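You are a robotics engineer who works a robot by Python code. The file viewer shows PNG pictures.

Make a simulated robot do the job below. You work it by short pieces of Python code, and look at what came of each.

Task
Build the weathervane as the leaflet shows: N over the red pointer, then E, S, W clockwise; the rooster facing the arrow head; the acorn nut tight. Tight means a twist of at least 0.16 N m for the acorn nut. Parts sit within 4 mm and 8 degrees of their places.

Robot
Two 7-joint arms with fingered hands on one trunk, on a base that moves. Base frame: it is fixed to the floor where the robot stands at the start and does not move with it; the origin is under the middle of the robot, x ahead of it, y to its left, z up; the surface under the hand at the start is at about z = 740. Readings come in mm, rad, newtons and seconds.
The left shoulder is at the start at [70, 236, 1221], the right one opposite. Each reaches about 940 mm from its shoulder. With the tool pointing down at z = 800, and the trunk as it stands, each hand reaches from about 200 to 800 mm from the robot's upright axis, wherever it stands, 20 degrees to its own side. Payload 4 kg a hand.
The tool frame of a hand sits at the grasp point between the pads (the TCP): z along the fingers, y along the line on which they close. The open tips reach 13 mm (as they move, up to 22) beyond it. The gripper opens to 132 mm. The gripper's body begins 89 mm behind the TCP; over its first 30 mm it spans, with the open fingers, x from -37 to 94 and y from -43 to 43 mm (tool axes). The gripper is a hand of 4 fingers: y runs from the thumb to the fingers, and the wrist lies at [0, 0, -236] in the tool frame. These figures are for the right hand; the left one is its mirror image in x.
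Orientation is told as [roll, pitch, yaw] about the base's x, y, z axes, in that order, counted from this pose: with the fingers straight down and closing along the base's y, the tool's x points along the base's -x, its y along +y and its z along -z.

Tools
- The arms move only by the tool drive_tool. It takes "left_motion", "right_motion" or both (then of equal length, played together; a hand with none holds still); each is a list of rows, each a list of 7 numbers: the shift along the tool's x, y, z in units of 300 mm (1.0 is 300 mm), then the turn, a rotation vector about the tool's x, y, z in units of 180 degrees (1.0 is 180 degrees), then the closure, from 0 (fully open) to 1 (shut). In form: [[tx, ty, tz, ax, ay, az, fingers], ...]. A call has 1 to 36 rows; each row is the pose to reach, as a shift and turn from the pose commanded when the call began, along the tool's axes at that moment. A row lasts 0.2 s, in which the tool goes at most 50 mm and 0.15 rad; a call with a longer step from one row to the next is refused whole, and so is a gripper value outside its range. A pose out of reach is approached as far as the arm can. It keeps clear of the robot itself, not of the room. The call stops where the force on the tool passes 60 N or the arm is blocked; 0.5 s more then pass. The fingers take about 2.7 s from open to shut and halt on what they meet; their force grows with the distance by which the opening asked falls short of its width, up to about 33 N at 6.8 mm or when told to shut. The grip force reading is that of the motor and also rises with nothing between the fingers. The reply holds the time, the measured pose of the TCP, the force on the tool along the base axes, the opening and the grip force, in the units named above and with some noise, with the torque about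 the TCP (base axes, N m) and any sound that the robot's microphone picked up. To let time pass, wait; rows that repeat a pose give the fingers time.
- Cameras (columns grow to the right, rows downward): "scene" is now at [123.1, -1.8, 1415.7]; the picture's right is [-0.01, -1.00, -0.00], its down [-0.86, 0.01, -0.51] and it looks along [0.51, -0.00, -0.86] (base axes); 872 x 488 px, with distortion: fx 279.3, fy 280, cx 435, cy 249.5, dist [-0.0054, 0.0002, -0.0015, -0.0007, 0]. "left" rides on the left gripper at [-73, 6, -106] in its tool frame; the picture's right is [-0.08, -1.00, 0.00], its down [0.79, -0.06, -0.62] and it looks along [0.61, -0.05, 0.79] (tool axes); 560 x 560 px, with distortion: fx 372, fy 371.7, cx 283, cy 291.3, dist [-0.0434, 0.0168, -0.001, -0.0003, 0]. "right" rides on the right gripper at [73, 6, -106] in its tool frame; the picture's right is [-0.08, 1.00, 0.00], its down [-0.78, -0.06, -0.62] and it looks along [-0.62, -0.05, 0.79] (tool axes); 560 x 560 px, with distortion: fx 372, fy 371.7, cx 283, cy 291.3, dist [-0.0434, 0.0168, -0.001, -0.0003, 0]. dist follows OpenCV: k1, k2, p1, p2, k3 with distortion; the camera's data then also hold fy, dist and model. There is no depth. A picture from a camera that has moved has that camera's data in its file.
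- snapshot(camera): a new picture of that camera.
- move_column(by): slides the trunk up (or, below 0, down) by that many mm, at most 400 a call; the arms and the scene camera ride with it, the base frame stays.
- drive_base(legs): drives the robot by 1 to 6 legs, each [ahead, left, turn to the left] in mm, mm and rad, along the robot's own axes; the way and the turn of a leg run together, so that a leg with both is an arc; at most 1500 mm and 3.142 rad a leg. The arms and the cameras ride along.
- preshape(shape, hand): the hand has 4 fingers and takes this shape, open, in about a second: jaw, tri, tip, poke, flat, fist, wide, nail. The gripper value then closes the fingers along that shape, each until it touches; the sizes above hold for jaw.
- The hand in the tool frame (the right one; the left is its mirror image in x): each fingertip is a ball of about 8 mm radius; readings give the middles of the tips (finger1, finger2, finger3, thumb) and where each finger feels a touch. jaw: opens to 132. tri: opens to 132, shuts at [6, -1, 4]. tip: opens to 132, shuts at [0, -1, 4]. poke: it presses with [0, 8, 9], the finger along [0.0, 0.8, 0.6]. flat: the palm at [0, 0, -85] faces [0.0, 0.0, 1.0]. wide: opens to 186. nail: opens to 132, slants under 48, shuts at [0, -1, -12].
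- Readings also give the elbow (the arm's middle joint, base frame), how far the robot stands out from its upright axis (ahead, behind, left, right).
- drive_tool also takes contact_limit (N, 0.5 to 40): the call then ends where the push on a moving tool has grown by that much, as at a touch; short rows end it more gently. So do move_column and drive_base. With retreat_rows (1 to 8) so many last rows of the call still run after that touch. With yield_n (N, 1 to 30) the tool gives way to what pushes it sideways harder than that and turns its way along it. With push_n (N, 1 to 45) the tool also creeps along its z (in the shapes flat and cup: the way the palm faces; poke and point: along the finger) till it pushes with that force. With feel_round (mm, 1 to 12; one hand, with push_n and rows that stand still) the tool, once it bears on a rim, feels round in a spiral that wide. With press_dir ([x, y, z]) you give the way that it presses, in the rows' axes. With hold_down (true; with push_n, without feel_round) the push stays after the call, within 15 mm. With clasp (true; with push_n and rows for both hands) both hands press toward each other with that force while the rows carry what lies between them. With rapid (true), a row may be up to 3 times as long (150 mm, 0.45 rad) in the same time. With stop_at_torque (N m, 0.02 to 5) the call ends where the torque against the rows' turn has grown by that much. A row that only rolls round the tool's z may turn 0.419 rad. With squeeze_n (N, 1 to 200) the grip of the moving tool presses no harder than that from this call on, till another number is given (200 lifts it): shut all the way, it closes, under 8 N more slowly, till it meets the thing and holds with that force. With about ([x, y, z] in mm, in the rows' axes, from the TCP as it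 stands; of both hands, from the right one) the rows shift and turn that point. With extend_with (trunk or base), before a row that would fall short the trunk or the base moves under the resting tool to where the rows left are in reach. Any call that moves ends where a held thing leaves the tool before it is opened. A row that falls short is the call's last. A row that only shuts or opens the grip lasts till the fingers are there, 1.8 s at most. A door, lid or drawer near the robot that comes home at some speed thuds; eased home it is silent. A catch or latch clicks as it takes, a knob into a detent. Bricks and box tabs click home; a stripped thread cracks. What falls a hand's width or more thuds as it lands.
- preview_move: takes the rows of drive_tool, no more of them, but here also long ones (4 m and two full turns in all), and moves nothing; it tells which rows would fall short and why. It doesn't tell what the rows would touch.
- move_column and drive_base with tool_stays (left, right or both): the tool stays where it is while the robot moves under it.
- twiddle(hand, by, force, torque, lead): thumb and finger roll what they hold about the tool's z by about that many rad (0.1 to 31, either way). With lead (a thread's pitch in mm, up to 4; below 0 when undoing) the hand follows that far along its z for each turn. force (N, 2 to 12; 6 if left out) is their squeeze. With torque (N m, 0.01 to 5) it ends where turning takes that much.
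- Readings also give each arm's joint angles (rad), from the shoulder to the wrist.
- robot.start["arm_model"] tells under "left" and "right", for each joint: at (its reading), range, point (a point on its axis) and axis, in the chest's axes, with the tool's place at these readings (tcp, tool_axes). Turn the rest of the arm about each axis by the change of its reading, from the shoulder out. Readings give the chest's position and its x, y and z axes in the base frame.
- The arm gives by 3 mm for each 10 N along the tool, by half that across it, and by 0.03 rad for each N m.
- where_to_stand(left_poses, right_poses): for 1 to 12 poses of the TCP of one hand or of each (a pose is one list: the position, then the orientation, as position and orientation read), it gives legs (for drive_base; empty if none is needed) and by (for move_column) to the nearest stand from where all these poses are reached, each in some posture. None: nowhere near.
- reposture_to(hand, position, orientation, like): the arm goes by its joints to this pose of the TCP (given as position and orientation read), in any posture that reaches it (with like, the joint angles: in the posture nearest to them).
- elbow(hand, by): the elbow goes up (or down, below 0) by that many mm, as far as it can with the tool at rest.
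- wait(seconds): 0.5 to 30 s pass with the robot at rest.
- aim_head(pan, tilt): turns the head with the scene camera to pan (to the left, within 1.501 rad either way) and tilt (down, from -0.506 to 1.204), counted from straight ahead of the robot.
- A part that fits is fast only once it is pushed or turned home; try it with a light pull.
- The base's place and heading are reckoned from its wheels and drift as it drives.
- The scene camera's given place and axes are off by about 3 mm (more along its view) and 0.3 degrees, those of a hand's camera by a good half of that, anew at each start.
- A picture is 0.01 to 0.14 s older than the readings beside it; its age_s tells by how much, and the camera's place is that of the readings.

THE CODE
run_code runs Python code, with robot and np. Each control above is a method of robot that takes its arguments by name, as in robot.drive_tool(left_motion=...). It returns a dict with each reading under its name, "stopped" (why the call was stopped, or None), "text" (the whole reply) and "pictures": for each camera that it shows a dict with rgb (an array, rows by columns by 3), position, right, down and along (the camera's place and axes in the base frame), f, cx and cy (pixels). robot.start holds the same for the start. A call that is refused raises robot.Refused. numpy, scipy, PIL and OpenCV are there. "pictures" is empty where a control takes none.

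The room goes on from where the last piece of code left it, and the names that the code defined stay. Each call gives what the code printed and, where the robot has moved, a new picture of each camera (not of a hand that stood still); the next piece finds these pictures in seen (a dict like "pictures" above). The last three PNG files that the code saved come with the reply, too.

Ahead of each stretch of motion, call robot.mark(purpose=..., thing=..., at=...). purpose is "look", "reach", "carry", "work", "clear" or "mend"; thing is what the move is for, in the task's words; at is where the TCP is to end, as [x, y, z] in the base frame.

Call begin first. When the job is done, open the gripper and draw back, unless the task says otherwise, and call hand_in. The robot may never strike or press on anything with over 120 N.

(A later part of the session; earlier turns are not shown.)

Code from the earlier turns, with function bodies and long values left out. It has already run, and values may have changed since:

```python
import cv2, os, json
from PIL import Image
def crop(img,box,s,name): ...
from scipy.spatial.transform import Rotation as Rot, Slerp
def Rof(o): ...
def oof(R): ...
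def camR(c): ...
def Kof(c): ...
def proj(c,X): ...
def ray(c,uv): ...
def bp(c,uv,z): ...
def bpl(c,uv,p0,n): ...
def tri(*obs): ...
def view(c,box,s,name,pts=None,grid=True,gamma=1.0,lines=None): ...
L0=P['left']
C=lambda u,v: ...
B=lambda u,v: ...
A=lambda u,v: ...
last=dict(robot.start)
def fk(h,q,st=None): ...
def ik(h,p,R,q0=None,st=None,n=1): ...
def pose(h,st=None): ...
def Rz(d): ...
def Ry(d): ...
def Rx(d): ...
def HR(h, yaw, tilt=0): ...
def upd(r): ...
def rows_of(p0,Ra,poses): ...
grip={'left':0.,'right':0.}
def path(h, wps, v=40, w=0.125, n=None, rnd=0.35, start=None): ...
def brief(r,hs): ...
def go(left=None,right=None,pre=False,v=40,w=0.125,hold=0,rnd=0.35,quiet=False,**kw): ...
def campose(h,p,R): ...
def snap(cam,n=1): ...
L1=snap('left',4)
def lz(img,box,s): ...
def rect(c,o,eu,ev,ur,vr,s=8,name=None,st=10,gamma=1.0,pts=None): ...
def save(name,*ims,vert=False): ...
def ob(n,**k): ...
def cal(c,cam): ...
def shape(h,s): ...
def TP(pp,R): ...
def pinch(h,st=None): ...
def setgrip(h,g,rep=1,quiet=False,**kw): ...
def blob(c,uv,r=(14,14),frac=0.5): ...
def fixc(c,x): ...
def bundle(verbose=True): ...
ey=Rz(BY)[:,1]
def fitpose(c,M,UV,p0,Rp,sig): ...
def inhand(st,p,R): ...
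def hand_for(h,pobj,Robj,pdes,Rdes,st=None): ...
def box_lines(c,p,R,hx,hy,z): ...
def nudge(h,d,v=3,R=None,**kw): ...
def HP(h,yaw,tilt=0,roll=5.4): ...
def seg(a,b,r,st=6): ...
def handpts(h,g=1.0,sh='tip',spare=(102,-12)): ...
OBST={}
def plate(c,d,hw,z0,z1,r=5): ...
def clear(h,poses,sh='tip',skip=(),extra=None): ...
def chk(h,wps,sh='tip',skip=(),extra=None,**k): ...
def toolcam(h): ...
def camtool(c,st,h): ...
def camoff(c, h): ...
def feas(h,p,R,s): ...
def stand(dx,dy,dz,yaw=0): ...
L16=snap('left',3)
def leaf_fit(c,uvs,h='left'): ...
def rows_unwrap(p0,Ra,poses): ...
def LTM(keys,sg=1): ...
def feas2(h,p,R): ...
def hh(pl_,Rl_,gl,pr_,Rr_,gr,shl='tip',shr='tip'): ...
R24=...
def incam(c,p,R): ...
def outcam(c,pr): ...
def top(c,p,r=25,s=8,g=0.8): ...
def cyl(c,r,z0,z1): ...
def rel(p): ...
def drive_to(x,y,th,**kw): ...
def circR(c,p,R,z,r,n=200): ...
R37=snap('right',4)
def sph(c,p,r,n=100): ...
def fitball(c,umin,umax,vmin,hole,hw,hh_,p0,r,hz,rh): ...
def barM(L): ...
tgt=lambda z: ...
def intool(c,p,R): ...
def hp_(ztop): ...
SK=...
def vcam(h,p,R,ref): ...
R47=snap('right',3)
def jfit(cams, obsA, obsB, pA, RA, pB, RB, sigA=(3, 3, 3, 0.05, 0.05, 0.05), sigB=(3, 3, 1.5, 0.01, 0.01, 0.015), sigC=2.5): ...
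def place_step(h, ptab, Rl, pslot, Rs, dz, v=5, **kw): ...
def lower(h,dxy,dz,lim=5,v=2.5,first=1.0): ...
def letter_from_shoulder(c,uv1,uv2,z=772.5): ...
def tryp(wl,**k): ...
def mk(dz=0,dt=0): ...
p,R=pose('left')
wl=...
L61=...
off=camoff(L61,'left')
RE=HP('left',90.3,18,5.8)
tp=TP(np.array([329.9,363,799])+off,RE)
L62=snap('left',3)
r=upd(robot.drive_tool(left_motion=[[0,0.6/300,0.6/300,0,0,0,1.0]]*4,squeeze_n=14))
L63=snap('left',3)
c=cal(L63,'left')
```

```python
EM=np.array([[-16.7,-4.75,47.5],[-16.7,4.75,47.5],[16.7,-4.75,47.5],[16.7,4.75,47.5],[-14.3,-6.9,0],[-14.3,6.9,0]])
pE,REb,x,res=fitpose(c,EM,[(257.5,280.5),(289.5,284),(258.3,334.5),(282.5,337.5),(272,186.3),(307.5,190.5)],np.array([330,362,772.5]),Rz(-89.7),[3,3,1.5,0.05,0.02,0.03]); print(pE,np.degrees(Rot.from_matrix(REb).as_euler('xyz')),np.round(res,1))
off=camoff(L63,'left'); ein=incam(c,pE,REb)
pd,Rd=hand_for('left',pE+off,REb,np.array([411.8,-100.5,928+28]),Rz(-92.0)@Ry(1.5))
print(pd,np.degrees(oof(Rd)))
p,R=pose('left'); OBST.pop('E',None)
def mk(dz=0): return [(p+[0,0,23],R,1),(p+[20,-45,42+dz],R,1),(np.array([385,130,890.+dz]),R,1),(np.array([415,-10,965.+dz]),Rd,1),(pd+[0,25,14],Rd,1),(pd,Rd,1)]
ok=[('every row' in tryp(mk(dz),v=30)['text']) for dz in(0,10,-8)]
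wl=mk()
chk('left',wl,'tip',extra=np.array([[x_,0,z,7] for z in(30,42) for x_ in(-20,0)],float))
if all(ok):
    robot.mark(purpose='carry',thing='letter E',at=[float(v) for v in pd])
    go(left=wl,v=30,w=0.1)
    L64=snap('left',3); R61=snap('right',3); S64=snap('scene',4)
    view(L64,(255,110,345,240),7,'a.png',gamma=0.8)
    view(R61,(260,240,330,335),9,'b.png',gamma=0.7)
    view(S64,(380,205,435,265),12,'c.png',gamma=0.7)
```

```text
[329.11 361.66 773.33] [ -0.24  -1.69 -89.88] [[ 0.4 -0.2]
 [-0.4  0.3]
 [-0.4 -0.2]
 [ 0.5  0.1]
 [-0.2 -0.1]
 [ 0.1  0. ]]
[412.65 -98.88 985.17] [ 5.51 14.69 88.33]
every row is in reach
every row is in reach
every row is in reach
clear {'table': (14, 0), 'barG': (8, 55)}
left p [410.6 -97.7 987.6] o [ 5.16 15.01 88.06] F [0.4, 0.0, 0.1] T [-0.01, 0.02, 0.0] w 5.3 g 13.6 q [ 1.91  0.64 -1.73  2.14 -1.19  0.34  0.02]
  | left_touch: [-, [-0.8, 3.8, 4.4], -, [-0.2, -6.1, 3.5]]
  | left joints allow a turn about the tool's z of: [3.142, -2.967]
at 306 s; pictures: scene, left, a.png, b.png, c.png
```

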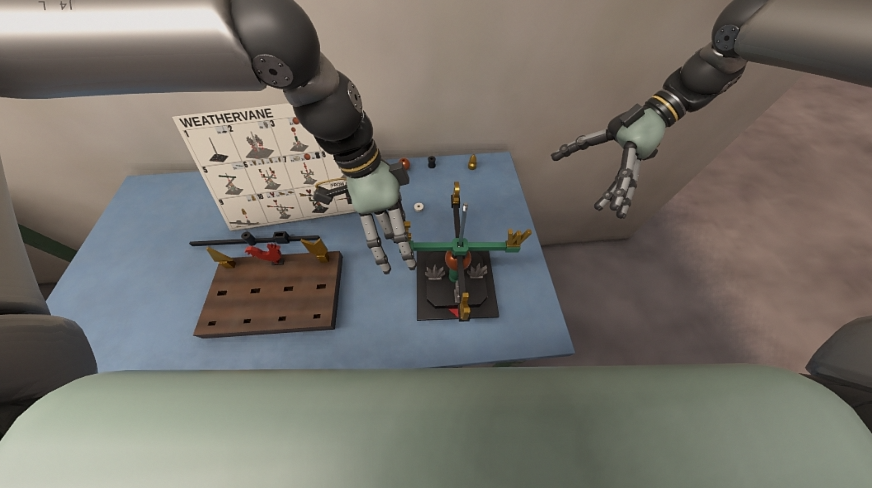

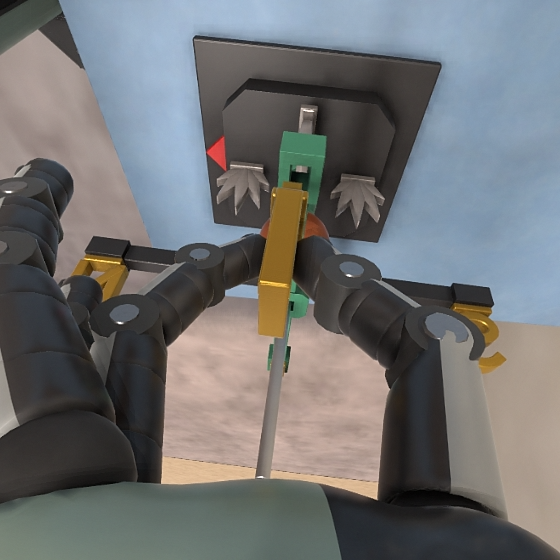

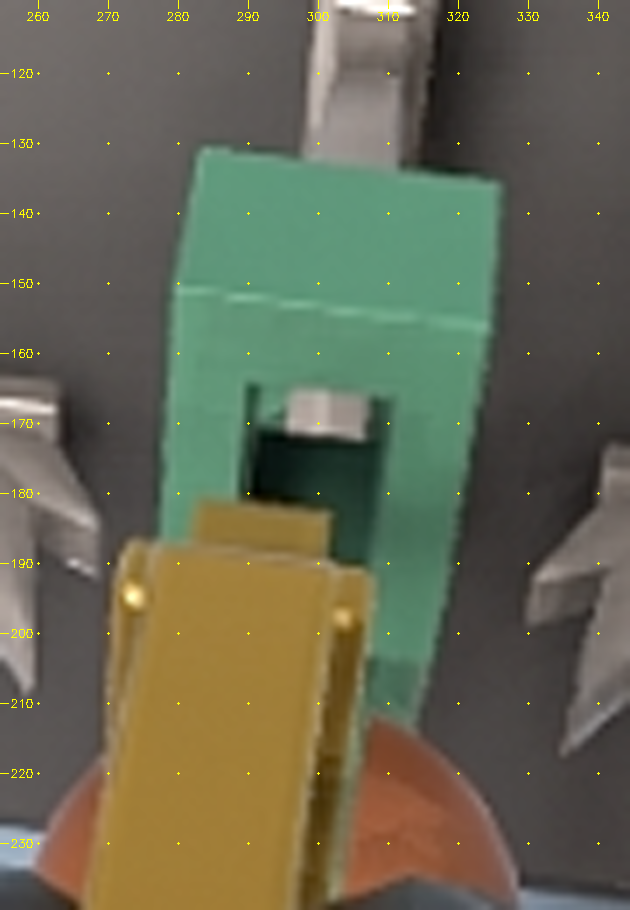

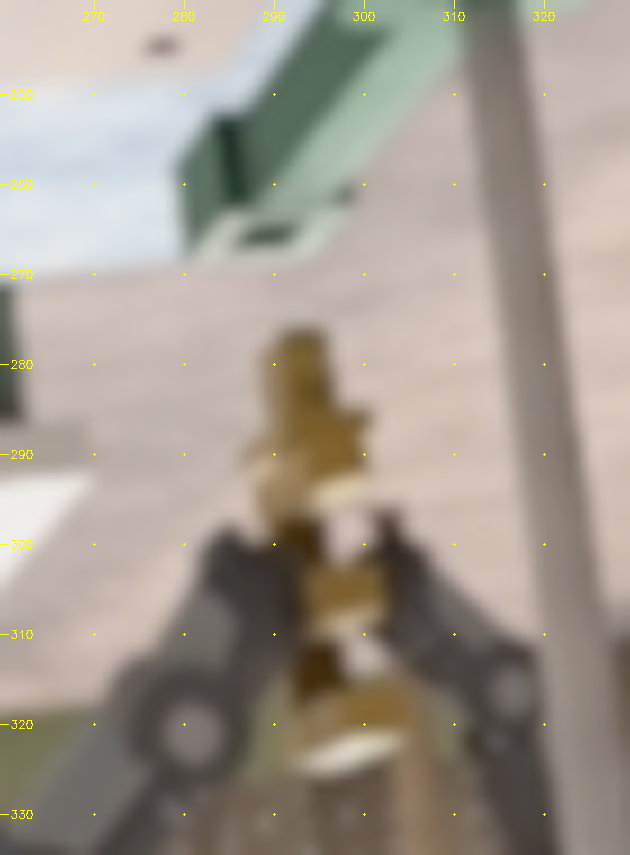

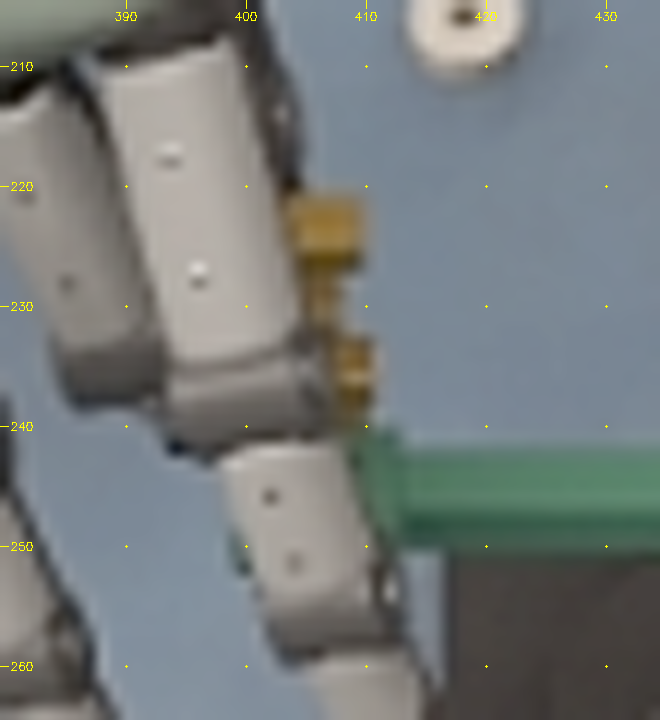

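```python
c=cal(L64,'left'); cr=cal(R61,'right'); q=outcam(c,ein)
oA=[(0,m,uv) for m,uv in zip(EM,[(257.7,280.5),(289.7,284),(258.5,334.5),(282.7,337.5),(272,186.3),(307.7,190.5)])]+[(0,(-7,-3.9,-14),(282.3,180.3)),(0,(-7,3.9,-14),(302,182.3))]
oAr=[(1,(7,3.9,-14),(290.5,276)),(1,(7,-3.9,-14),(295.7,276)),(1,(-7,3.9,-14),(288.3,279)),(1,(14.3,-6.9,0),(300.7,285.2))]
oB=[(0,(-14,-10,0),(279.3,150.3)),(0,(-14,10,0),(324.7,156)),(0,(-14,-10,-16),(283.3,130.5)),(0,(-14,10,-16),(326.5,135.7)),(0,(-7.5,-4.6,0),(289.5,164)),(0,(-7.5,4.6,0),(311,166.7)),(0,(14,10,0),(316,204.3))]
oBr=[(1,(-14,10,0),(280.5,268.5)),(1,(-14,-10,0),(294,268.5)),(1,(14,10,0),(284.5,262.8)),(1,(14,-10,0),(299,262.5)),(1,(14,10,-16),(283.3,252.2)),(1,(-14,10,-16),(279,258))]
a,Ra,b,Rb=jfit([c,cr],oA+oAr,oB+oBr,q[0],q[1],np.array([411.8,-100.5,928]),Rz(-92)@Ry(2.9),sigA=(3,3,3,.02,.03,.02),sigC=4)
d_=(a-14*Ra[:,2]-b)@Rb; print(d_)
if np.abs(d_[:2]).max()<4 and 10<d_[2]<20:
    robot.mark(purpose='carry',thing='letter E',at=[412.,-99.,954.])
    place_step('left',a-14*Ra[:,2],Ra,b,Rb@Ry(-1.0),3.0)
    L65=snap('left',3); R62=snap('right',3)
    view(L65,(255,135,335,230),8,'a.png',gamma=0.8)
    view(R62,(270,245,315,295),14,'b.png',gamma=0.7)
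```

```text
res [[0.3, -0.2], [-0.5, 0.2], [-0.3, -0.1], [0.6, 0.2], [-0.0, -0.0], [0.0, 0.1], [0.7, -0.2], [-0.6, 0.0], [-0.0, 0.5], [0.4, -0.0], [-0.2, -0.3], [0.5, -0.2], [-0.1, 0.1], [-0.1, 0.1], [-0.0, -0.5], [-0.3, -0.4], [0.8, 0.4], [-0.5, 0.2], [-0.0, 0.1], [-0.4, 0.5], [0.0, -0.5], [0.1, 0.7], [0.3, -0.1], [-0.3, -0.5], [-0.4, -0.2]]
A [410.97 -98.99 957.64] [  0.42   1.07 -91.9 ] B [ 413.36 -101.77  928.12] [ -0.01   2.29 -92.59] camshift [array([-1.16,  5.75,  0.36])]
[-3.55 -2.41 15.39]
step [  2.6   -3.29 -12.52] [ 0.24  0.42 -0.68]
left p [ 413.3 -101.5  974.3] o [ 5.84 14.32 87.26] F [-0.8, -0.4, -0.4] T [0.03, 0.0, -0.02] w 5.3 g 13.9 q [ 1.88  0.61 -1.75  2.11 -1.19  0.33 -0.01]
  | left_touch: [-, [-0.2, 3.8, 4.0], -, [0.2, -6.2, 4.2]]
  | left joints allow a turn about the tool's z of: [2.967, -2.967]
at 308 s; pictures: scene, left, a.png, b.png
```

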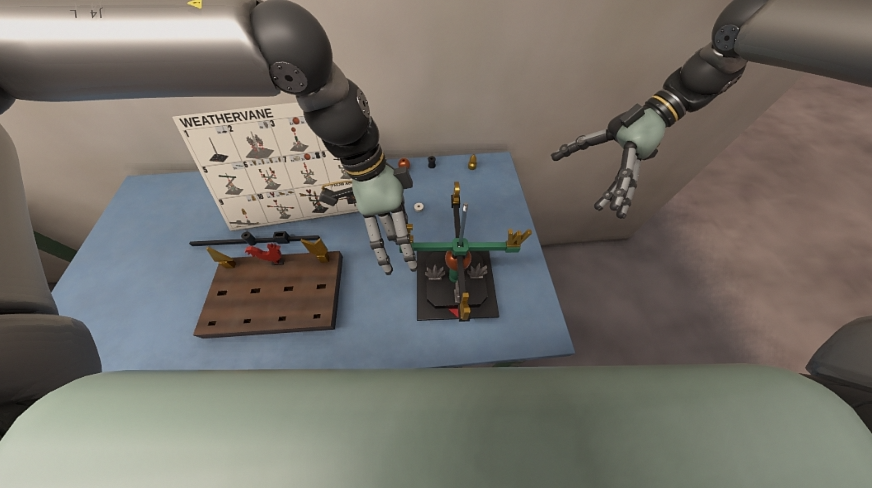

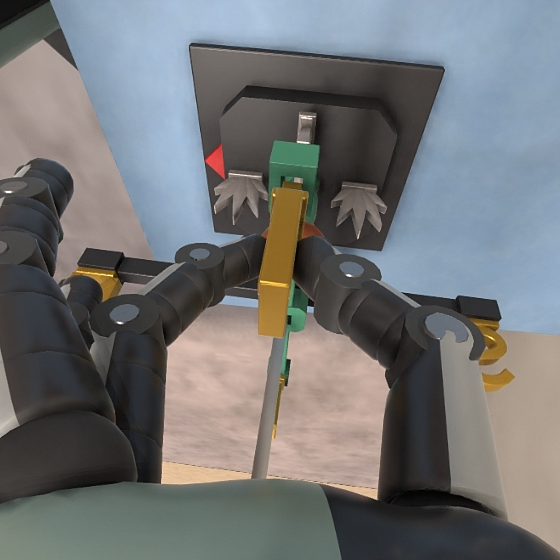

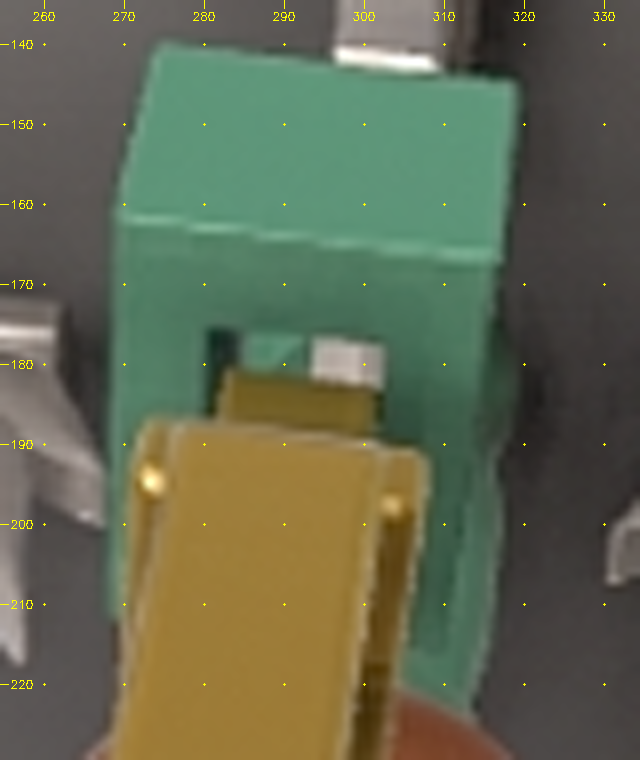

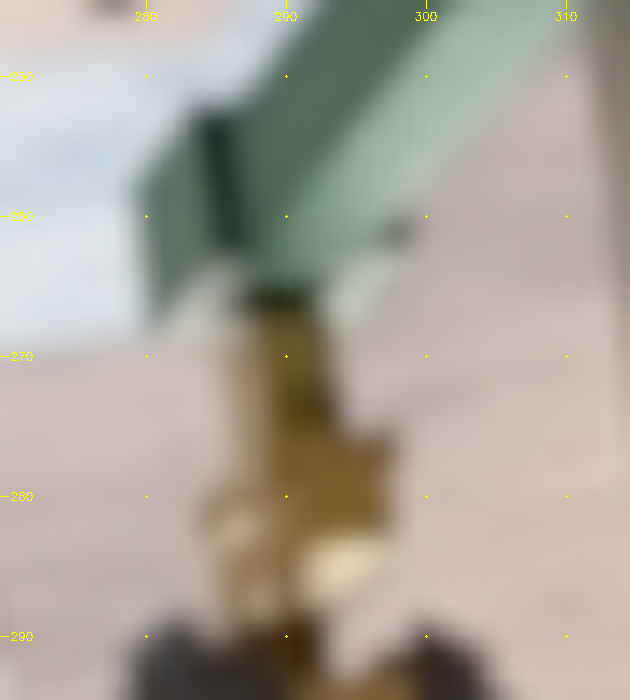

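```python
c=cal(L65,'left'); cr=cal(R62,'right'); q=outcam(c,incam(cal(L64,'left'),a,Ra))
oAr=[(1,(7,-3.9,-14),(292.7,266.6)),(1,(-7,3.9,-14),(285.5,269.6)),(1,(14.3,-6.9,0),(297.9,275.8))]
oB=[(0,(-14,-10,0),(269.2,161.3)),(0,(-14,10,0),(317.2,167)),(0,(-14,-10,-16),(274.3,139.7)),(0,(-14,10,-16),(319.5,145)),(0,(-7.5,-4.6,0),(280.3,175.3)),(0,(-7.5,4.6,0),(302.7,177.7))]
a3,Ra3,b3,Rb3=jfit([c,cr],oA+oAr,oB+oBr,q[0],q[1],b,Rb,sigA=(3,3,3,.005,.005,.005),sigB=(3,3,1.5,.005,.005,.005),sigC=5)
d_=(a3-14*Ra3[:,2]-b3)@Rb3; print(d_, Rb3@d_)
dxy=-(Rb3@np.r_[d_[:2],0])[:2]
if np.abs(dxy).max()<1.1:
    lower('left',dxy,d_[2]+14+5.5)
    L66=snap('left',3); R63=snap('right',3); S66=snap('scene',3)
    view(R63,(260,150,400,310),6,'a.png',gamma=0.7)
    view(L66,(245,145,345,260),7,'b.png',gamma=0.8)
```

```text
res [[0.3, -0.2], [-0.5, 0.2], [-0.3, -0.1], [0.6, 0.2], [-0.0, -0.0], [0.0, 0.1], [0.7, -0.2], [-0.6, 0.0], [0.6, 0.2], [-0.2, 0.2], [0.4, -0.3], [-0.3, -0.1], [-0.3, -0.2], [-0.1, -0.2], [-0.1, -0.3], [0.8, 0.4], [-0.2, 0.5], [-0.5, 0.5], [-0.0, -0.6], [0.1, 0.7], [0.2, -0.1], [-0.3, -0.5], [-0.4, -0.2]]
A [ 413.69 -101.42  945.  ] [ -0.32   1.75 -92.94] B [ 413.12 -101.66  927.69] [ -0.04   2.23 -92.71] camshift [array([-1.3 ,  7.75,  0.17])]
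[-0.82  0.48  3.29] [0.51 0.67 3.31]
left p [ 411.9 -101.   950.5] o [ 5.9  14.55 87.38] F [-0.2, 1.0, 0.6] T [0.01, 0.01, -0.04] w 5.3 g 14.1 q [ 1.84  0.61 -1.77  2.11 -1.17  0.28 -0.02]
  | left_touch: [-, [0.3, 3.6, 3.7], -, [0.1, -5.4, 4.4]]
  | left joints allow a turn about the tool's z of: [2.967, -2.967]
at 310 s; pictures: scene, left, a.png, b.png
```

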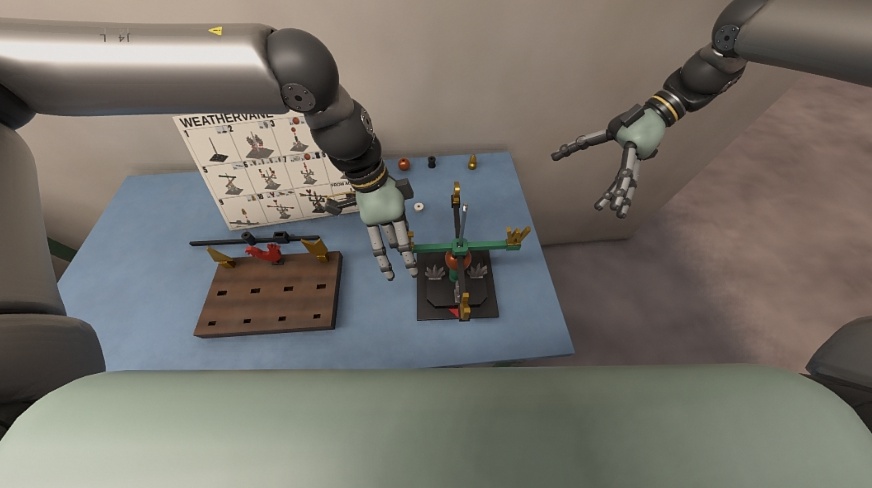

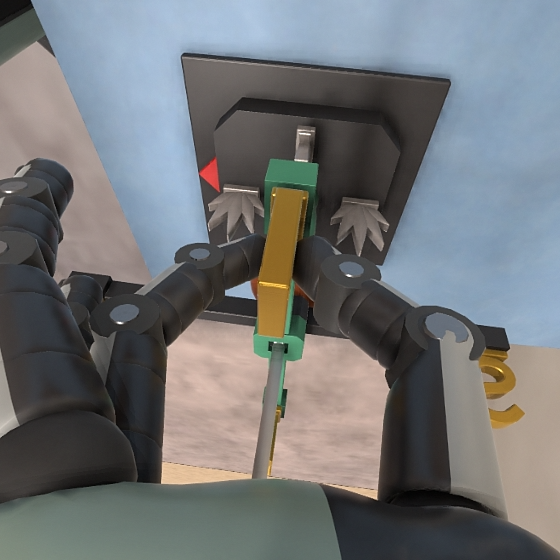

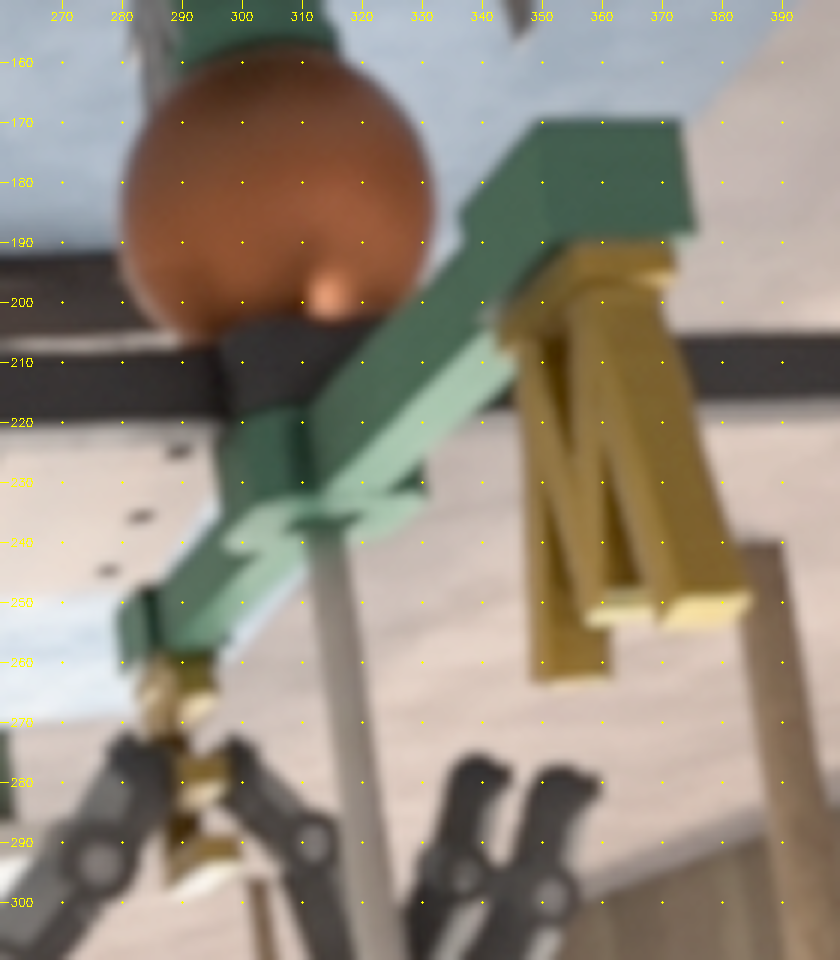

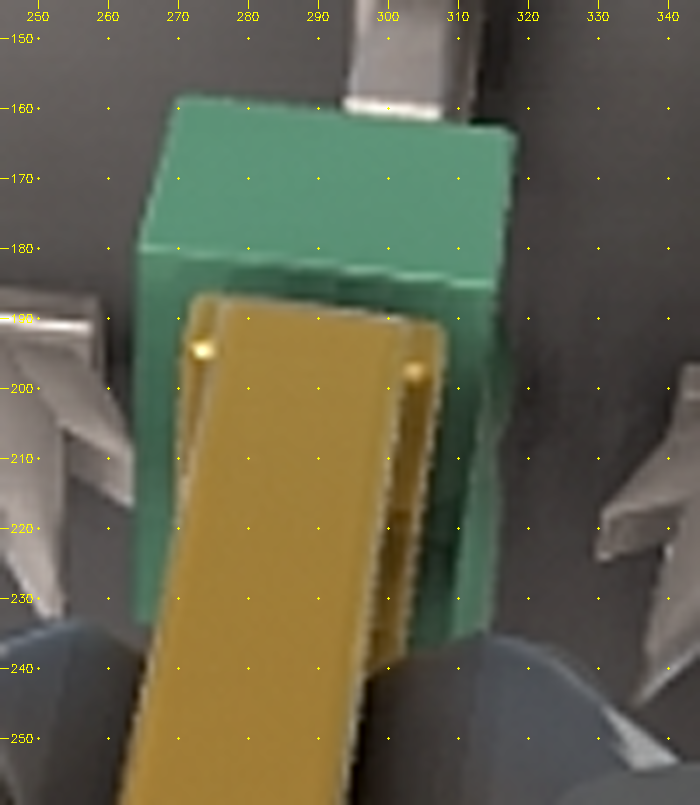

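```python
robot.mark(purpose='clear',thing='letter E',at=[412,-90,1000])
setgrip('left',0.8,1)
L67=snap('left',3); R64=snap('right',3)
view(R64,(260,150,400,310),6,'a.png',gamma=0.7)
view(L67,(245,145,345,260),7,'b.png',gamma=0.8)
```

```text
left p [ 412.  -101.3  950.4] o [ 5.9  14.67 87.38] F [-0.1, -0.5, -0.7] T [0.02, 0.03, -0.01] w 26.7 g 0.1 q [ 1.84  0.61 -1.77  2.11 -1.17  0.28 -0.02]
  | left joints allow a turn about the tool's z of: [2.967, -2.967]
[[-23.3, 99.4, -9.4], [-0.2, 20.9, 4.1], [23.0, 98.4, -9.0], [-0.7, -22.6, 3.8]]
at 312 s; pictures: scene, left, a.png, b.png
```

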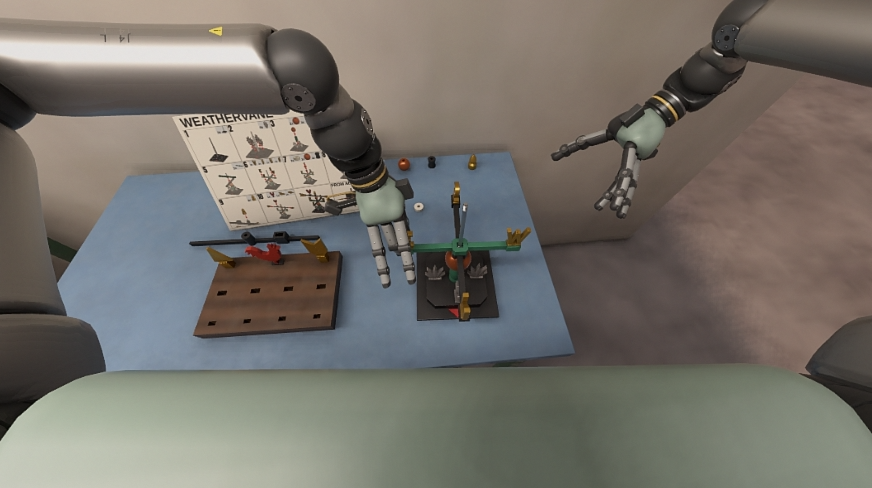

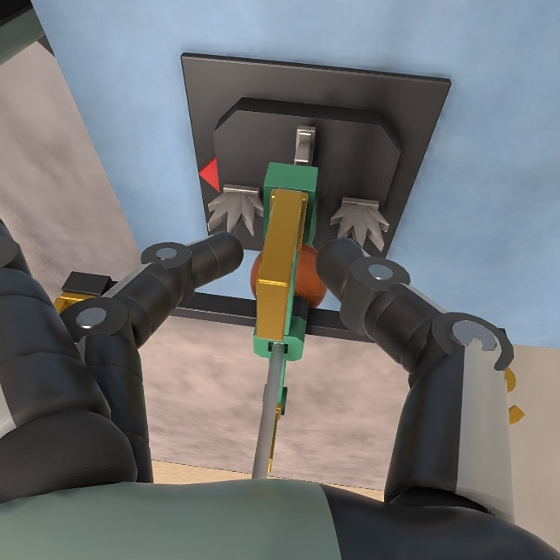

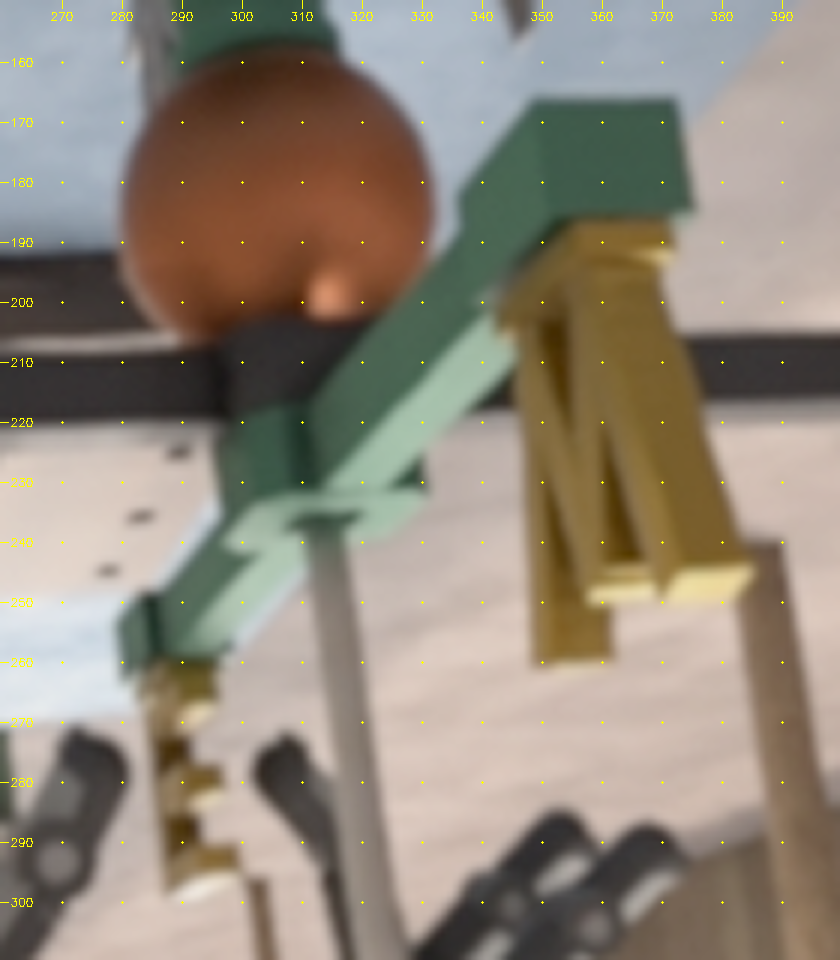

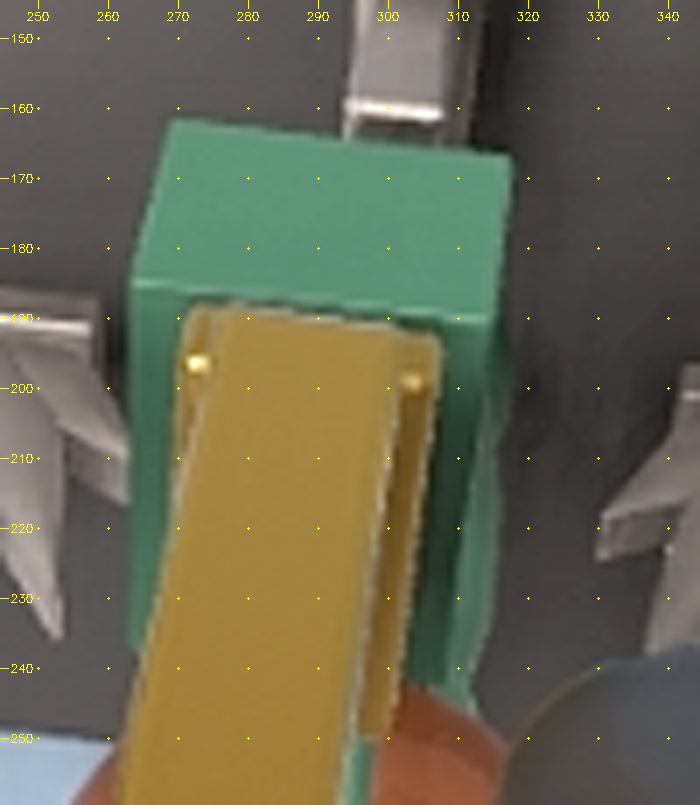

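```python
R64=snap('right',6)
a_=view(R64,(272,243,312,305),14,None,gamma=0.7); b_=view(L67,(245,260,305,350),9,None)
save('a.png',a_,b_)
```

```text
at 312 s; pictures: a.png
```

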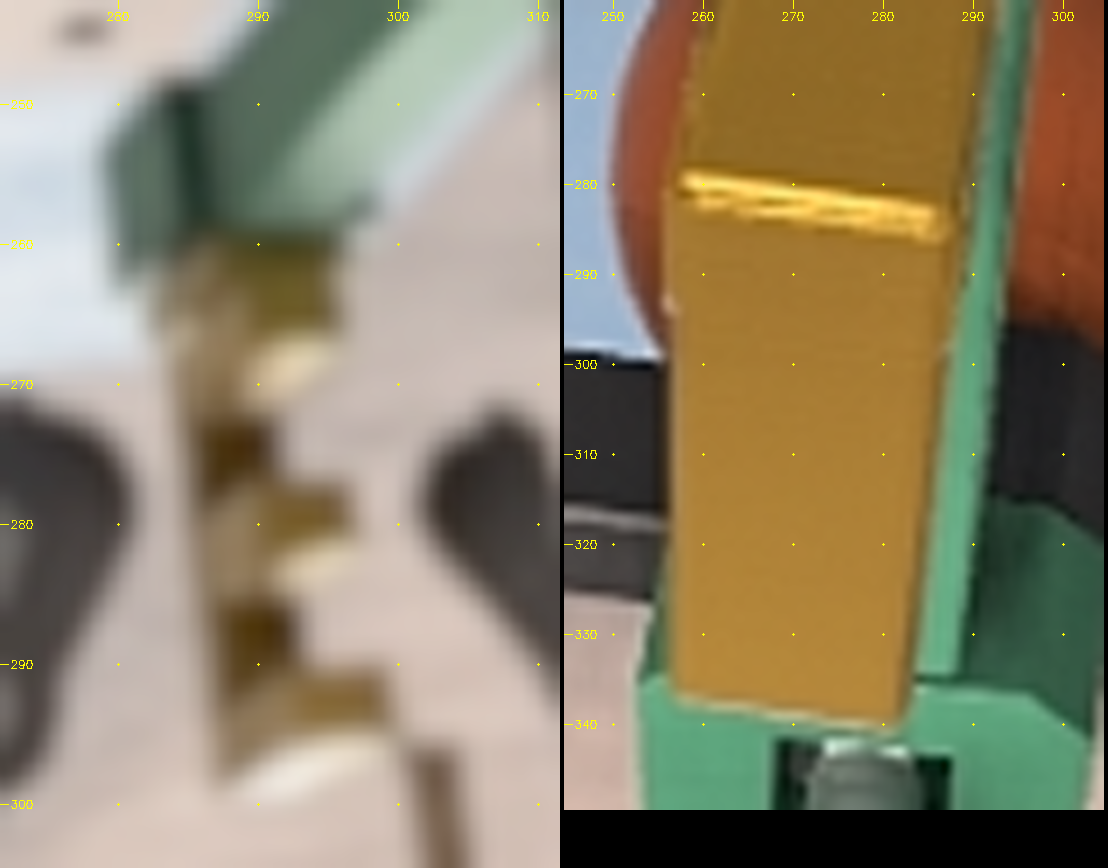

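```python
OBST['Ep']=np.array([np.r_[SK['E'][:2]+ey[:2]*s,z,5] for s in np.arange(-13,14,4) for z in np.arange(926,968,5)])
print(last['stands out'],last['robot x, y, heading'],last['chest position'],last['trunk travel left (down, up)'])
import time;t0=time.time()
for (x_,y_,th) in [(98,-80,0),(120,-80,0),(140,-80,0),(98,-60,10),(98,-40,20),(115,-50,12)]:
    s=stand(x_,y_,0,th)
    print((x_,y_,th),'nut',[feas('right',[822.5,-315.5,765],HP('right',yy,0),s) for yy in(60,)],
      'spacer',feas('right',[841.5,-180,757],HP('right',70,38),s),'ball',feas('right',[832,-87,760],HP('right',60,35),s),
      'washer',feas('right',[660,-128,752],HP('right',90,0),s),
      'rod',[feas('right',[408,-211,z],HP('right',133,t),s) for z,t in((942,38),(1085,38),(1000,15),(1070,15))])
print(time.time()-t0)
```

```text
[644.0, 288.0, 480.0, 570.0] [-11.0, -131.8, -0.061] [-4.1, -134.9, 1217.4] [-697.0, 243.0]
(98, -80, 0) nut ['X19'] spacer 0.31(j4) ball 0.51(j2) washer 0.33(j5) rod ['0.33(j4)', '0.30(j4)', '0.11(j4)', '0.15(j4)']
(120, -80, 0) nut ['X7'] spacer 0.47(j4) ball 0.62(j2) washer 0.34(j5) rod ['0.25(j4)', '0.22(j4)', '0.04(j4)', '0.08(j4)']
(140, -80, 0) nut ['0.09(j3)'] spacer 0.71(j4) ball 0.70(j2) washer 0.34(j5) rod ['0.18(j4)', '0.15(j4)', 'X4', '0.01(j4)']
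(98, -60, 10) nut ['0.05(j3)'] spacer 0.60(j4) ball 0.66(j5) washer 0.34(j5) rod ['0.20(j4)', '0.17(j4)', 'X7', '0.00(j4)']
(98, -40, 20) nut ['0.29(j5)'] spacer 0.64(j5) ball 0.70(j5) washer 0.33(j5) rod ['0.09(j4)', 'X15', 'X34', 'X27']
(115, -50, 12) nut ['0.29(j5)'] spacer 0.62(j5) ball 0.66(j5) washer 0.34(j5) rod ['0.12(j4)', '0.09(j4)', 'X25', 'X18']
22.868860483169556
at 312 s; pictures: none, as the robot has not moved
```

```python
view(L61,(0,70,170,350),3.5,'a.png',gamma=0.6)
view(R47,(470,0,560,280),3.5,'b.png',gamma=0.6)
```

```text
at 312 s; pictures: a.png, b.png
```

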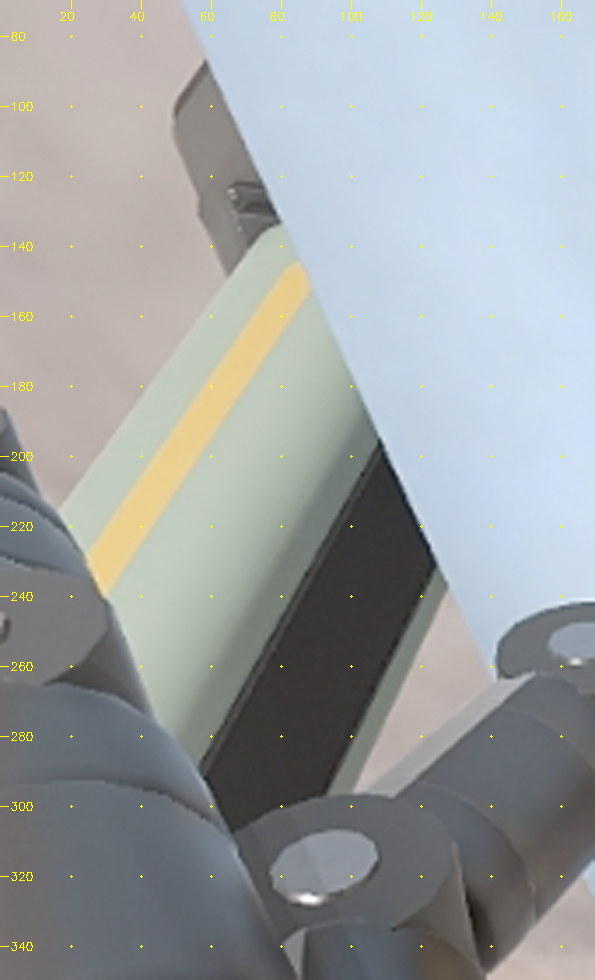

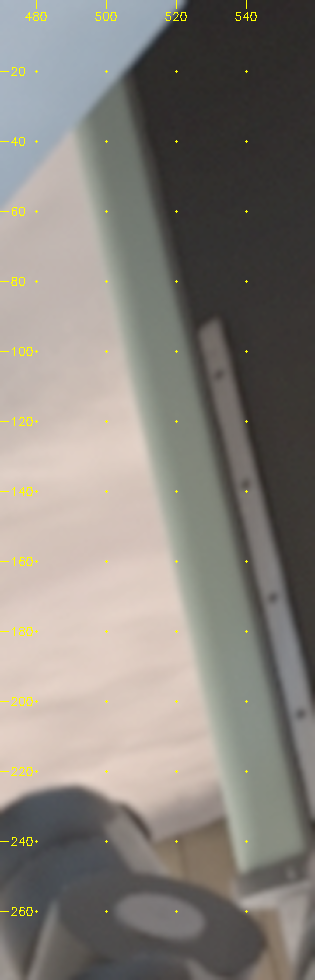

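```python
def vline(*obs):
    A=[];b=[]
    for c_,uv in obs:
        d=ray(c_,uv); n=np.array([-d[1],d[0]]); n/=np.linalg.norm(n); A.append(n); b.append(n@c_['position'][:2])
    return np.linalg.lstsq(np.array(A),np.array(b),rcond=None)[0]
cl=cal(L61,'left'); cr=cal(R47,'right')
e=vline((cl,(108,196)),(cl,(57.5,289)),(cr,(505,22)),(cr,(545,200))); print(e, Rz(3.5)[:2,:2]@(e-[-11,-131.8]))
print(bpl(cr,(548,250),np.r_[e,0],[1,0,0]))
X=bpl(cl,(124,232),np.r_[e,0],Rz(-3.5)[:,0]); print(X,Rz(3.5)[:2,:2]@(X[:2]-[-11,-131.8]))
X=bpl(cl,(127,236),np.r_[e,0],Rz(-3.5)[:,0]); print(X)
```

```text
[-63.3 -66.1] [-56.22  62.38]
[-63.3  -47.98 927.42]
[ -70.42 -182.51  385.91] [-56.22 -54.24]
[ -71.66 -202.71  380.17]
at 312 s; pictures: none, as the robot has not moved
```

```python
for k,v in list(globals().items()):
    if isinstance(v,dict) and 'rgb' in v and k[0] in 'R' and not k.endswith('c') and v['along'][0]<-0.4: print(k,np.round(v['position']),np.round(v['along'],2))
save('a.png',L0['rgb'],L16['rgb'])
```

```text
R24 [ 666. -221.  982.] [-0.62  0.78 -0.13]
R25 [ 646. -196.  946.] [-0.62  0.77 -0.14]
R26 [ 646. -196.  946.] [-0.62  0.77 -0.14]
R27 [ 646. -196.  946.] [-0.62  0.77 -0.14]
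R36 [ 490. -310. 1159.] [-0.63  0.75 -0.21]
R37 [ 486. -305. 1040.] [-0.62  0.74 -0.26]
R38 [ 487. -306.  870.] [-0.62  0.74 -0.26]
at 312 s; pictures: a.png
```

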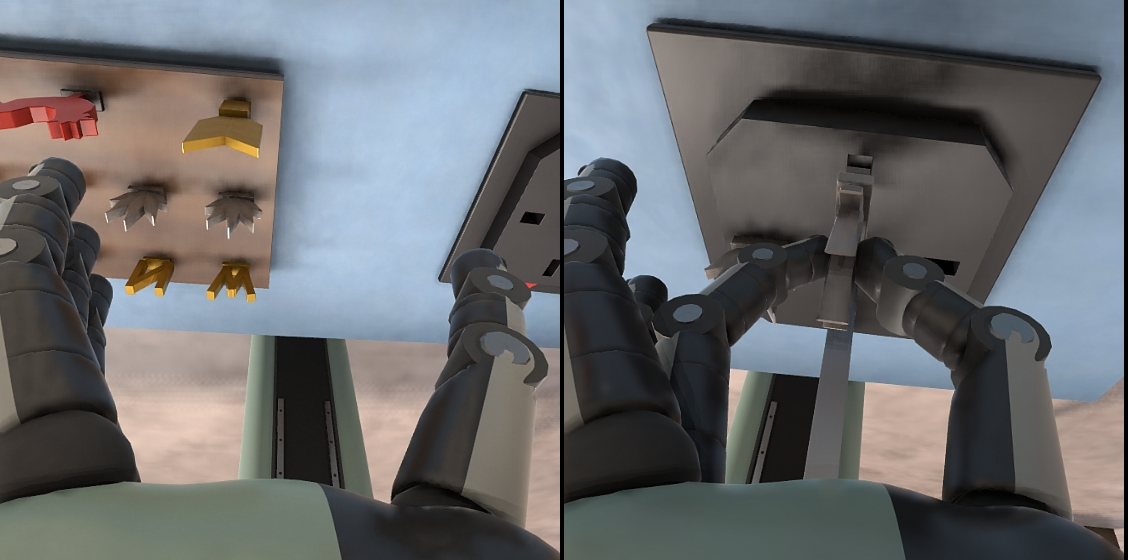

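```python
def ov(cc,base):
    cc=cal(cc,'right'); L=[]
    for z in(955,1000,1050):
        L.append(proj(cc,np.array([[base[0]+135,base[1]+y_,z] for y_ in np.linspace(-140,140,8)])))
    return view(cc,(0,0,560,560),1.4,None,lines=L,grid=False)
save('a.png',ov(R24,(-5,-134)),ov(R37,(98,-80)))
```

```text
at 312 s; pictures: a.png
```

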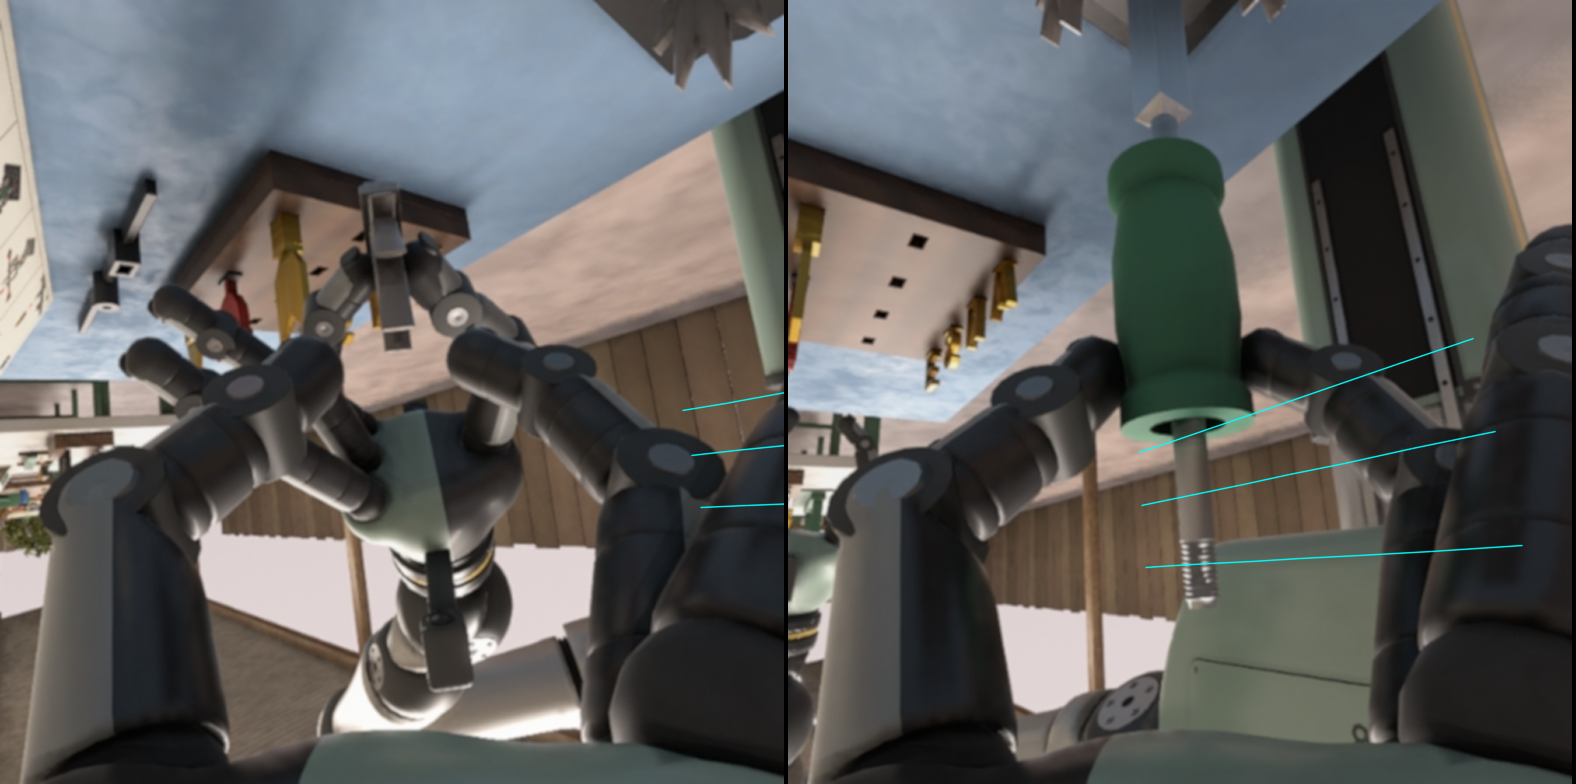

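```python
im=np.rot90(L1['rgb'],2).copy()
Image.fromarray(cv2.resize(im,None,fx=2.2,fy=2.2,interpolation=cv2.INTER_CUBIC)).save('a.png')
```

```text
at 312 s; pictures: a.png
```

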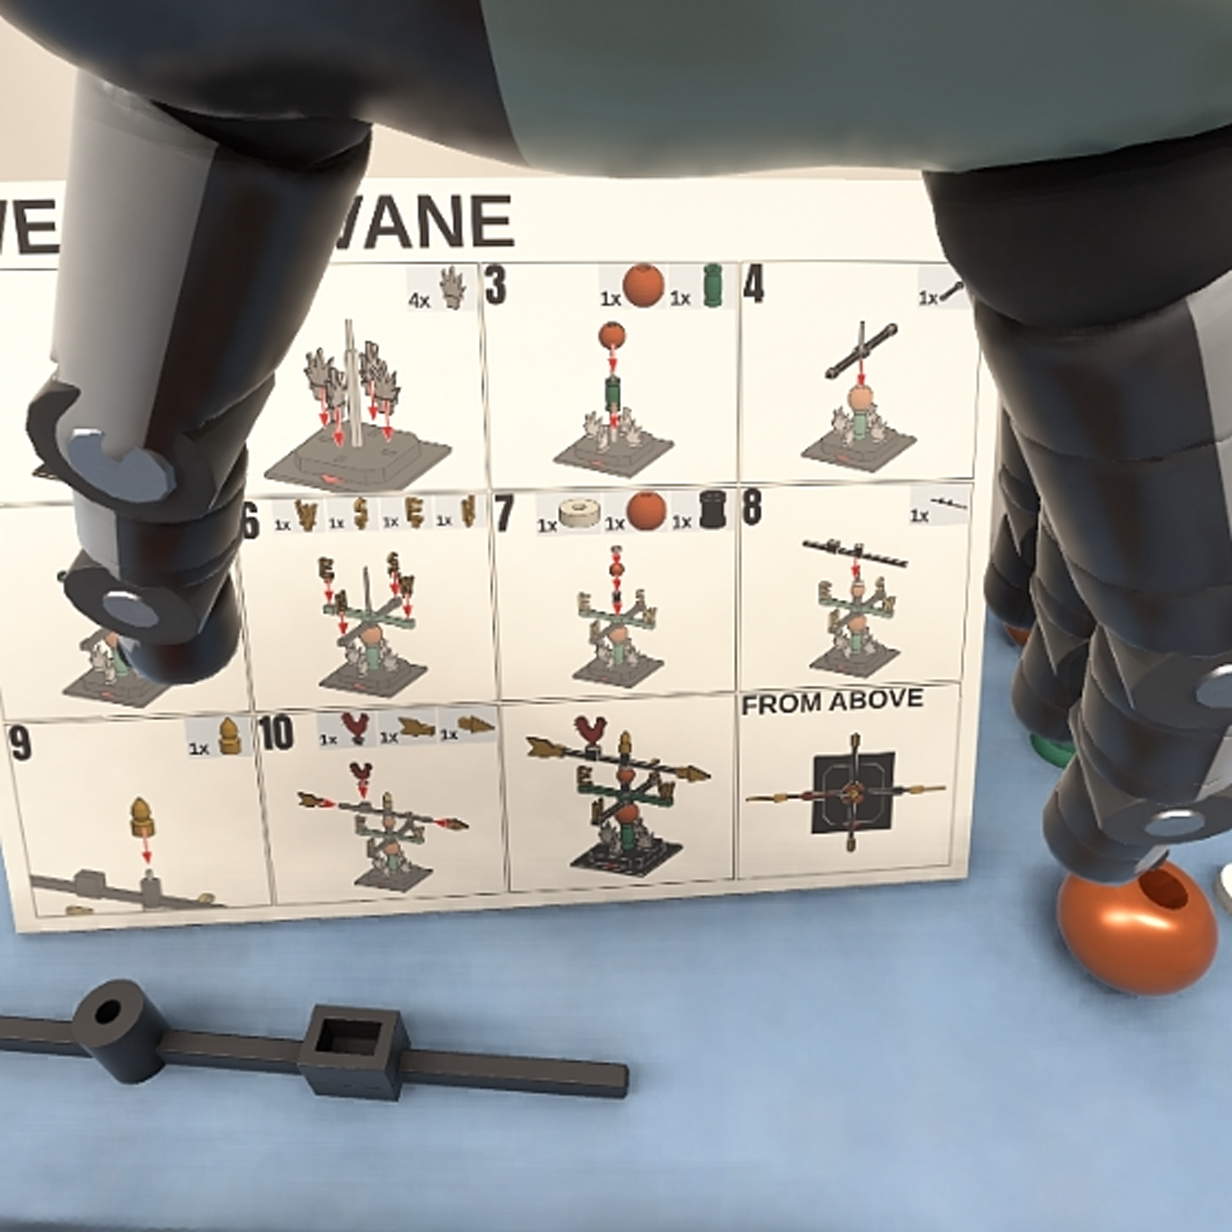

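```python
sD=stand(140,-80,0,0)
for nm,s in(('D',sD),('B',last)):
  for y0 in(88,-92):
    print(nm,y0,[(t,feas('left',[570,310,765],HP('left',y0,t),s),feas('left',[408,-211-(35 if True else 0)*-1,1025],HP('left',y0+180,t),s),feas('left',[408,-176,1095],HP('left',y0+180,t),s)) for t in(-12,0,12)])
cc=cal(L1,'left')
a_=rect(cc,[0,0,778],[0,-1,0],[1,0,0],(-400,-120),(545,610),s=4)
b_=rect(cc,[567,0,0],[0,-1,0],[0,0,1],(-400,-120),(730,800),s=4)
save('a.png',a_,b_,vert=True)
```

```text
D 88 [(-12, '0.21(j5)', '0.20(j4)', '0.25(j4)'), (0, '0.27(j5)', '0.27(j2)', '0.36(j2)'), (12, '0.32(j5)', '0.10(j2)', '0.18(j2)')]
D -92 [(-12, '0.43(j5)', '0.15(j2)', '0.20(j2)'), (0, '0.34(j5)', '0.33(j2)', '0.39(j2)'), (12, '0.24(j5)', '0.30(j4)', '0.34(j4)')]
B 88 [(-12, '0.23(j5)', '0.21(j7)', '0.20(j7)'), (0, '0.27(j5)', '0.23(j7)', '0.19(j7)'), (12, '0.30(j5)', '0.20(j7)', '0.14(j7)')]
B -92 [(-12, '0.40(j5)', '0.31(j2)', '0.31(j2)'), (0, '0.36(j5)', '0.42(j5)', '0.40(j5)'), (12, '0.30(j5)', '0.46(j5)', '0.44(j5)')]
at 312 s; pictures: a.png
```

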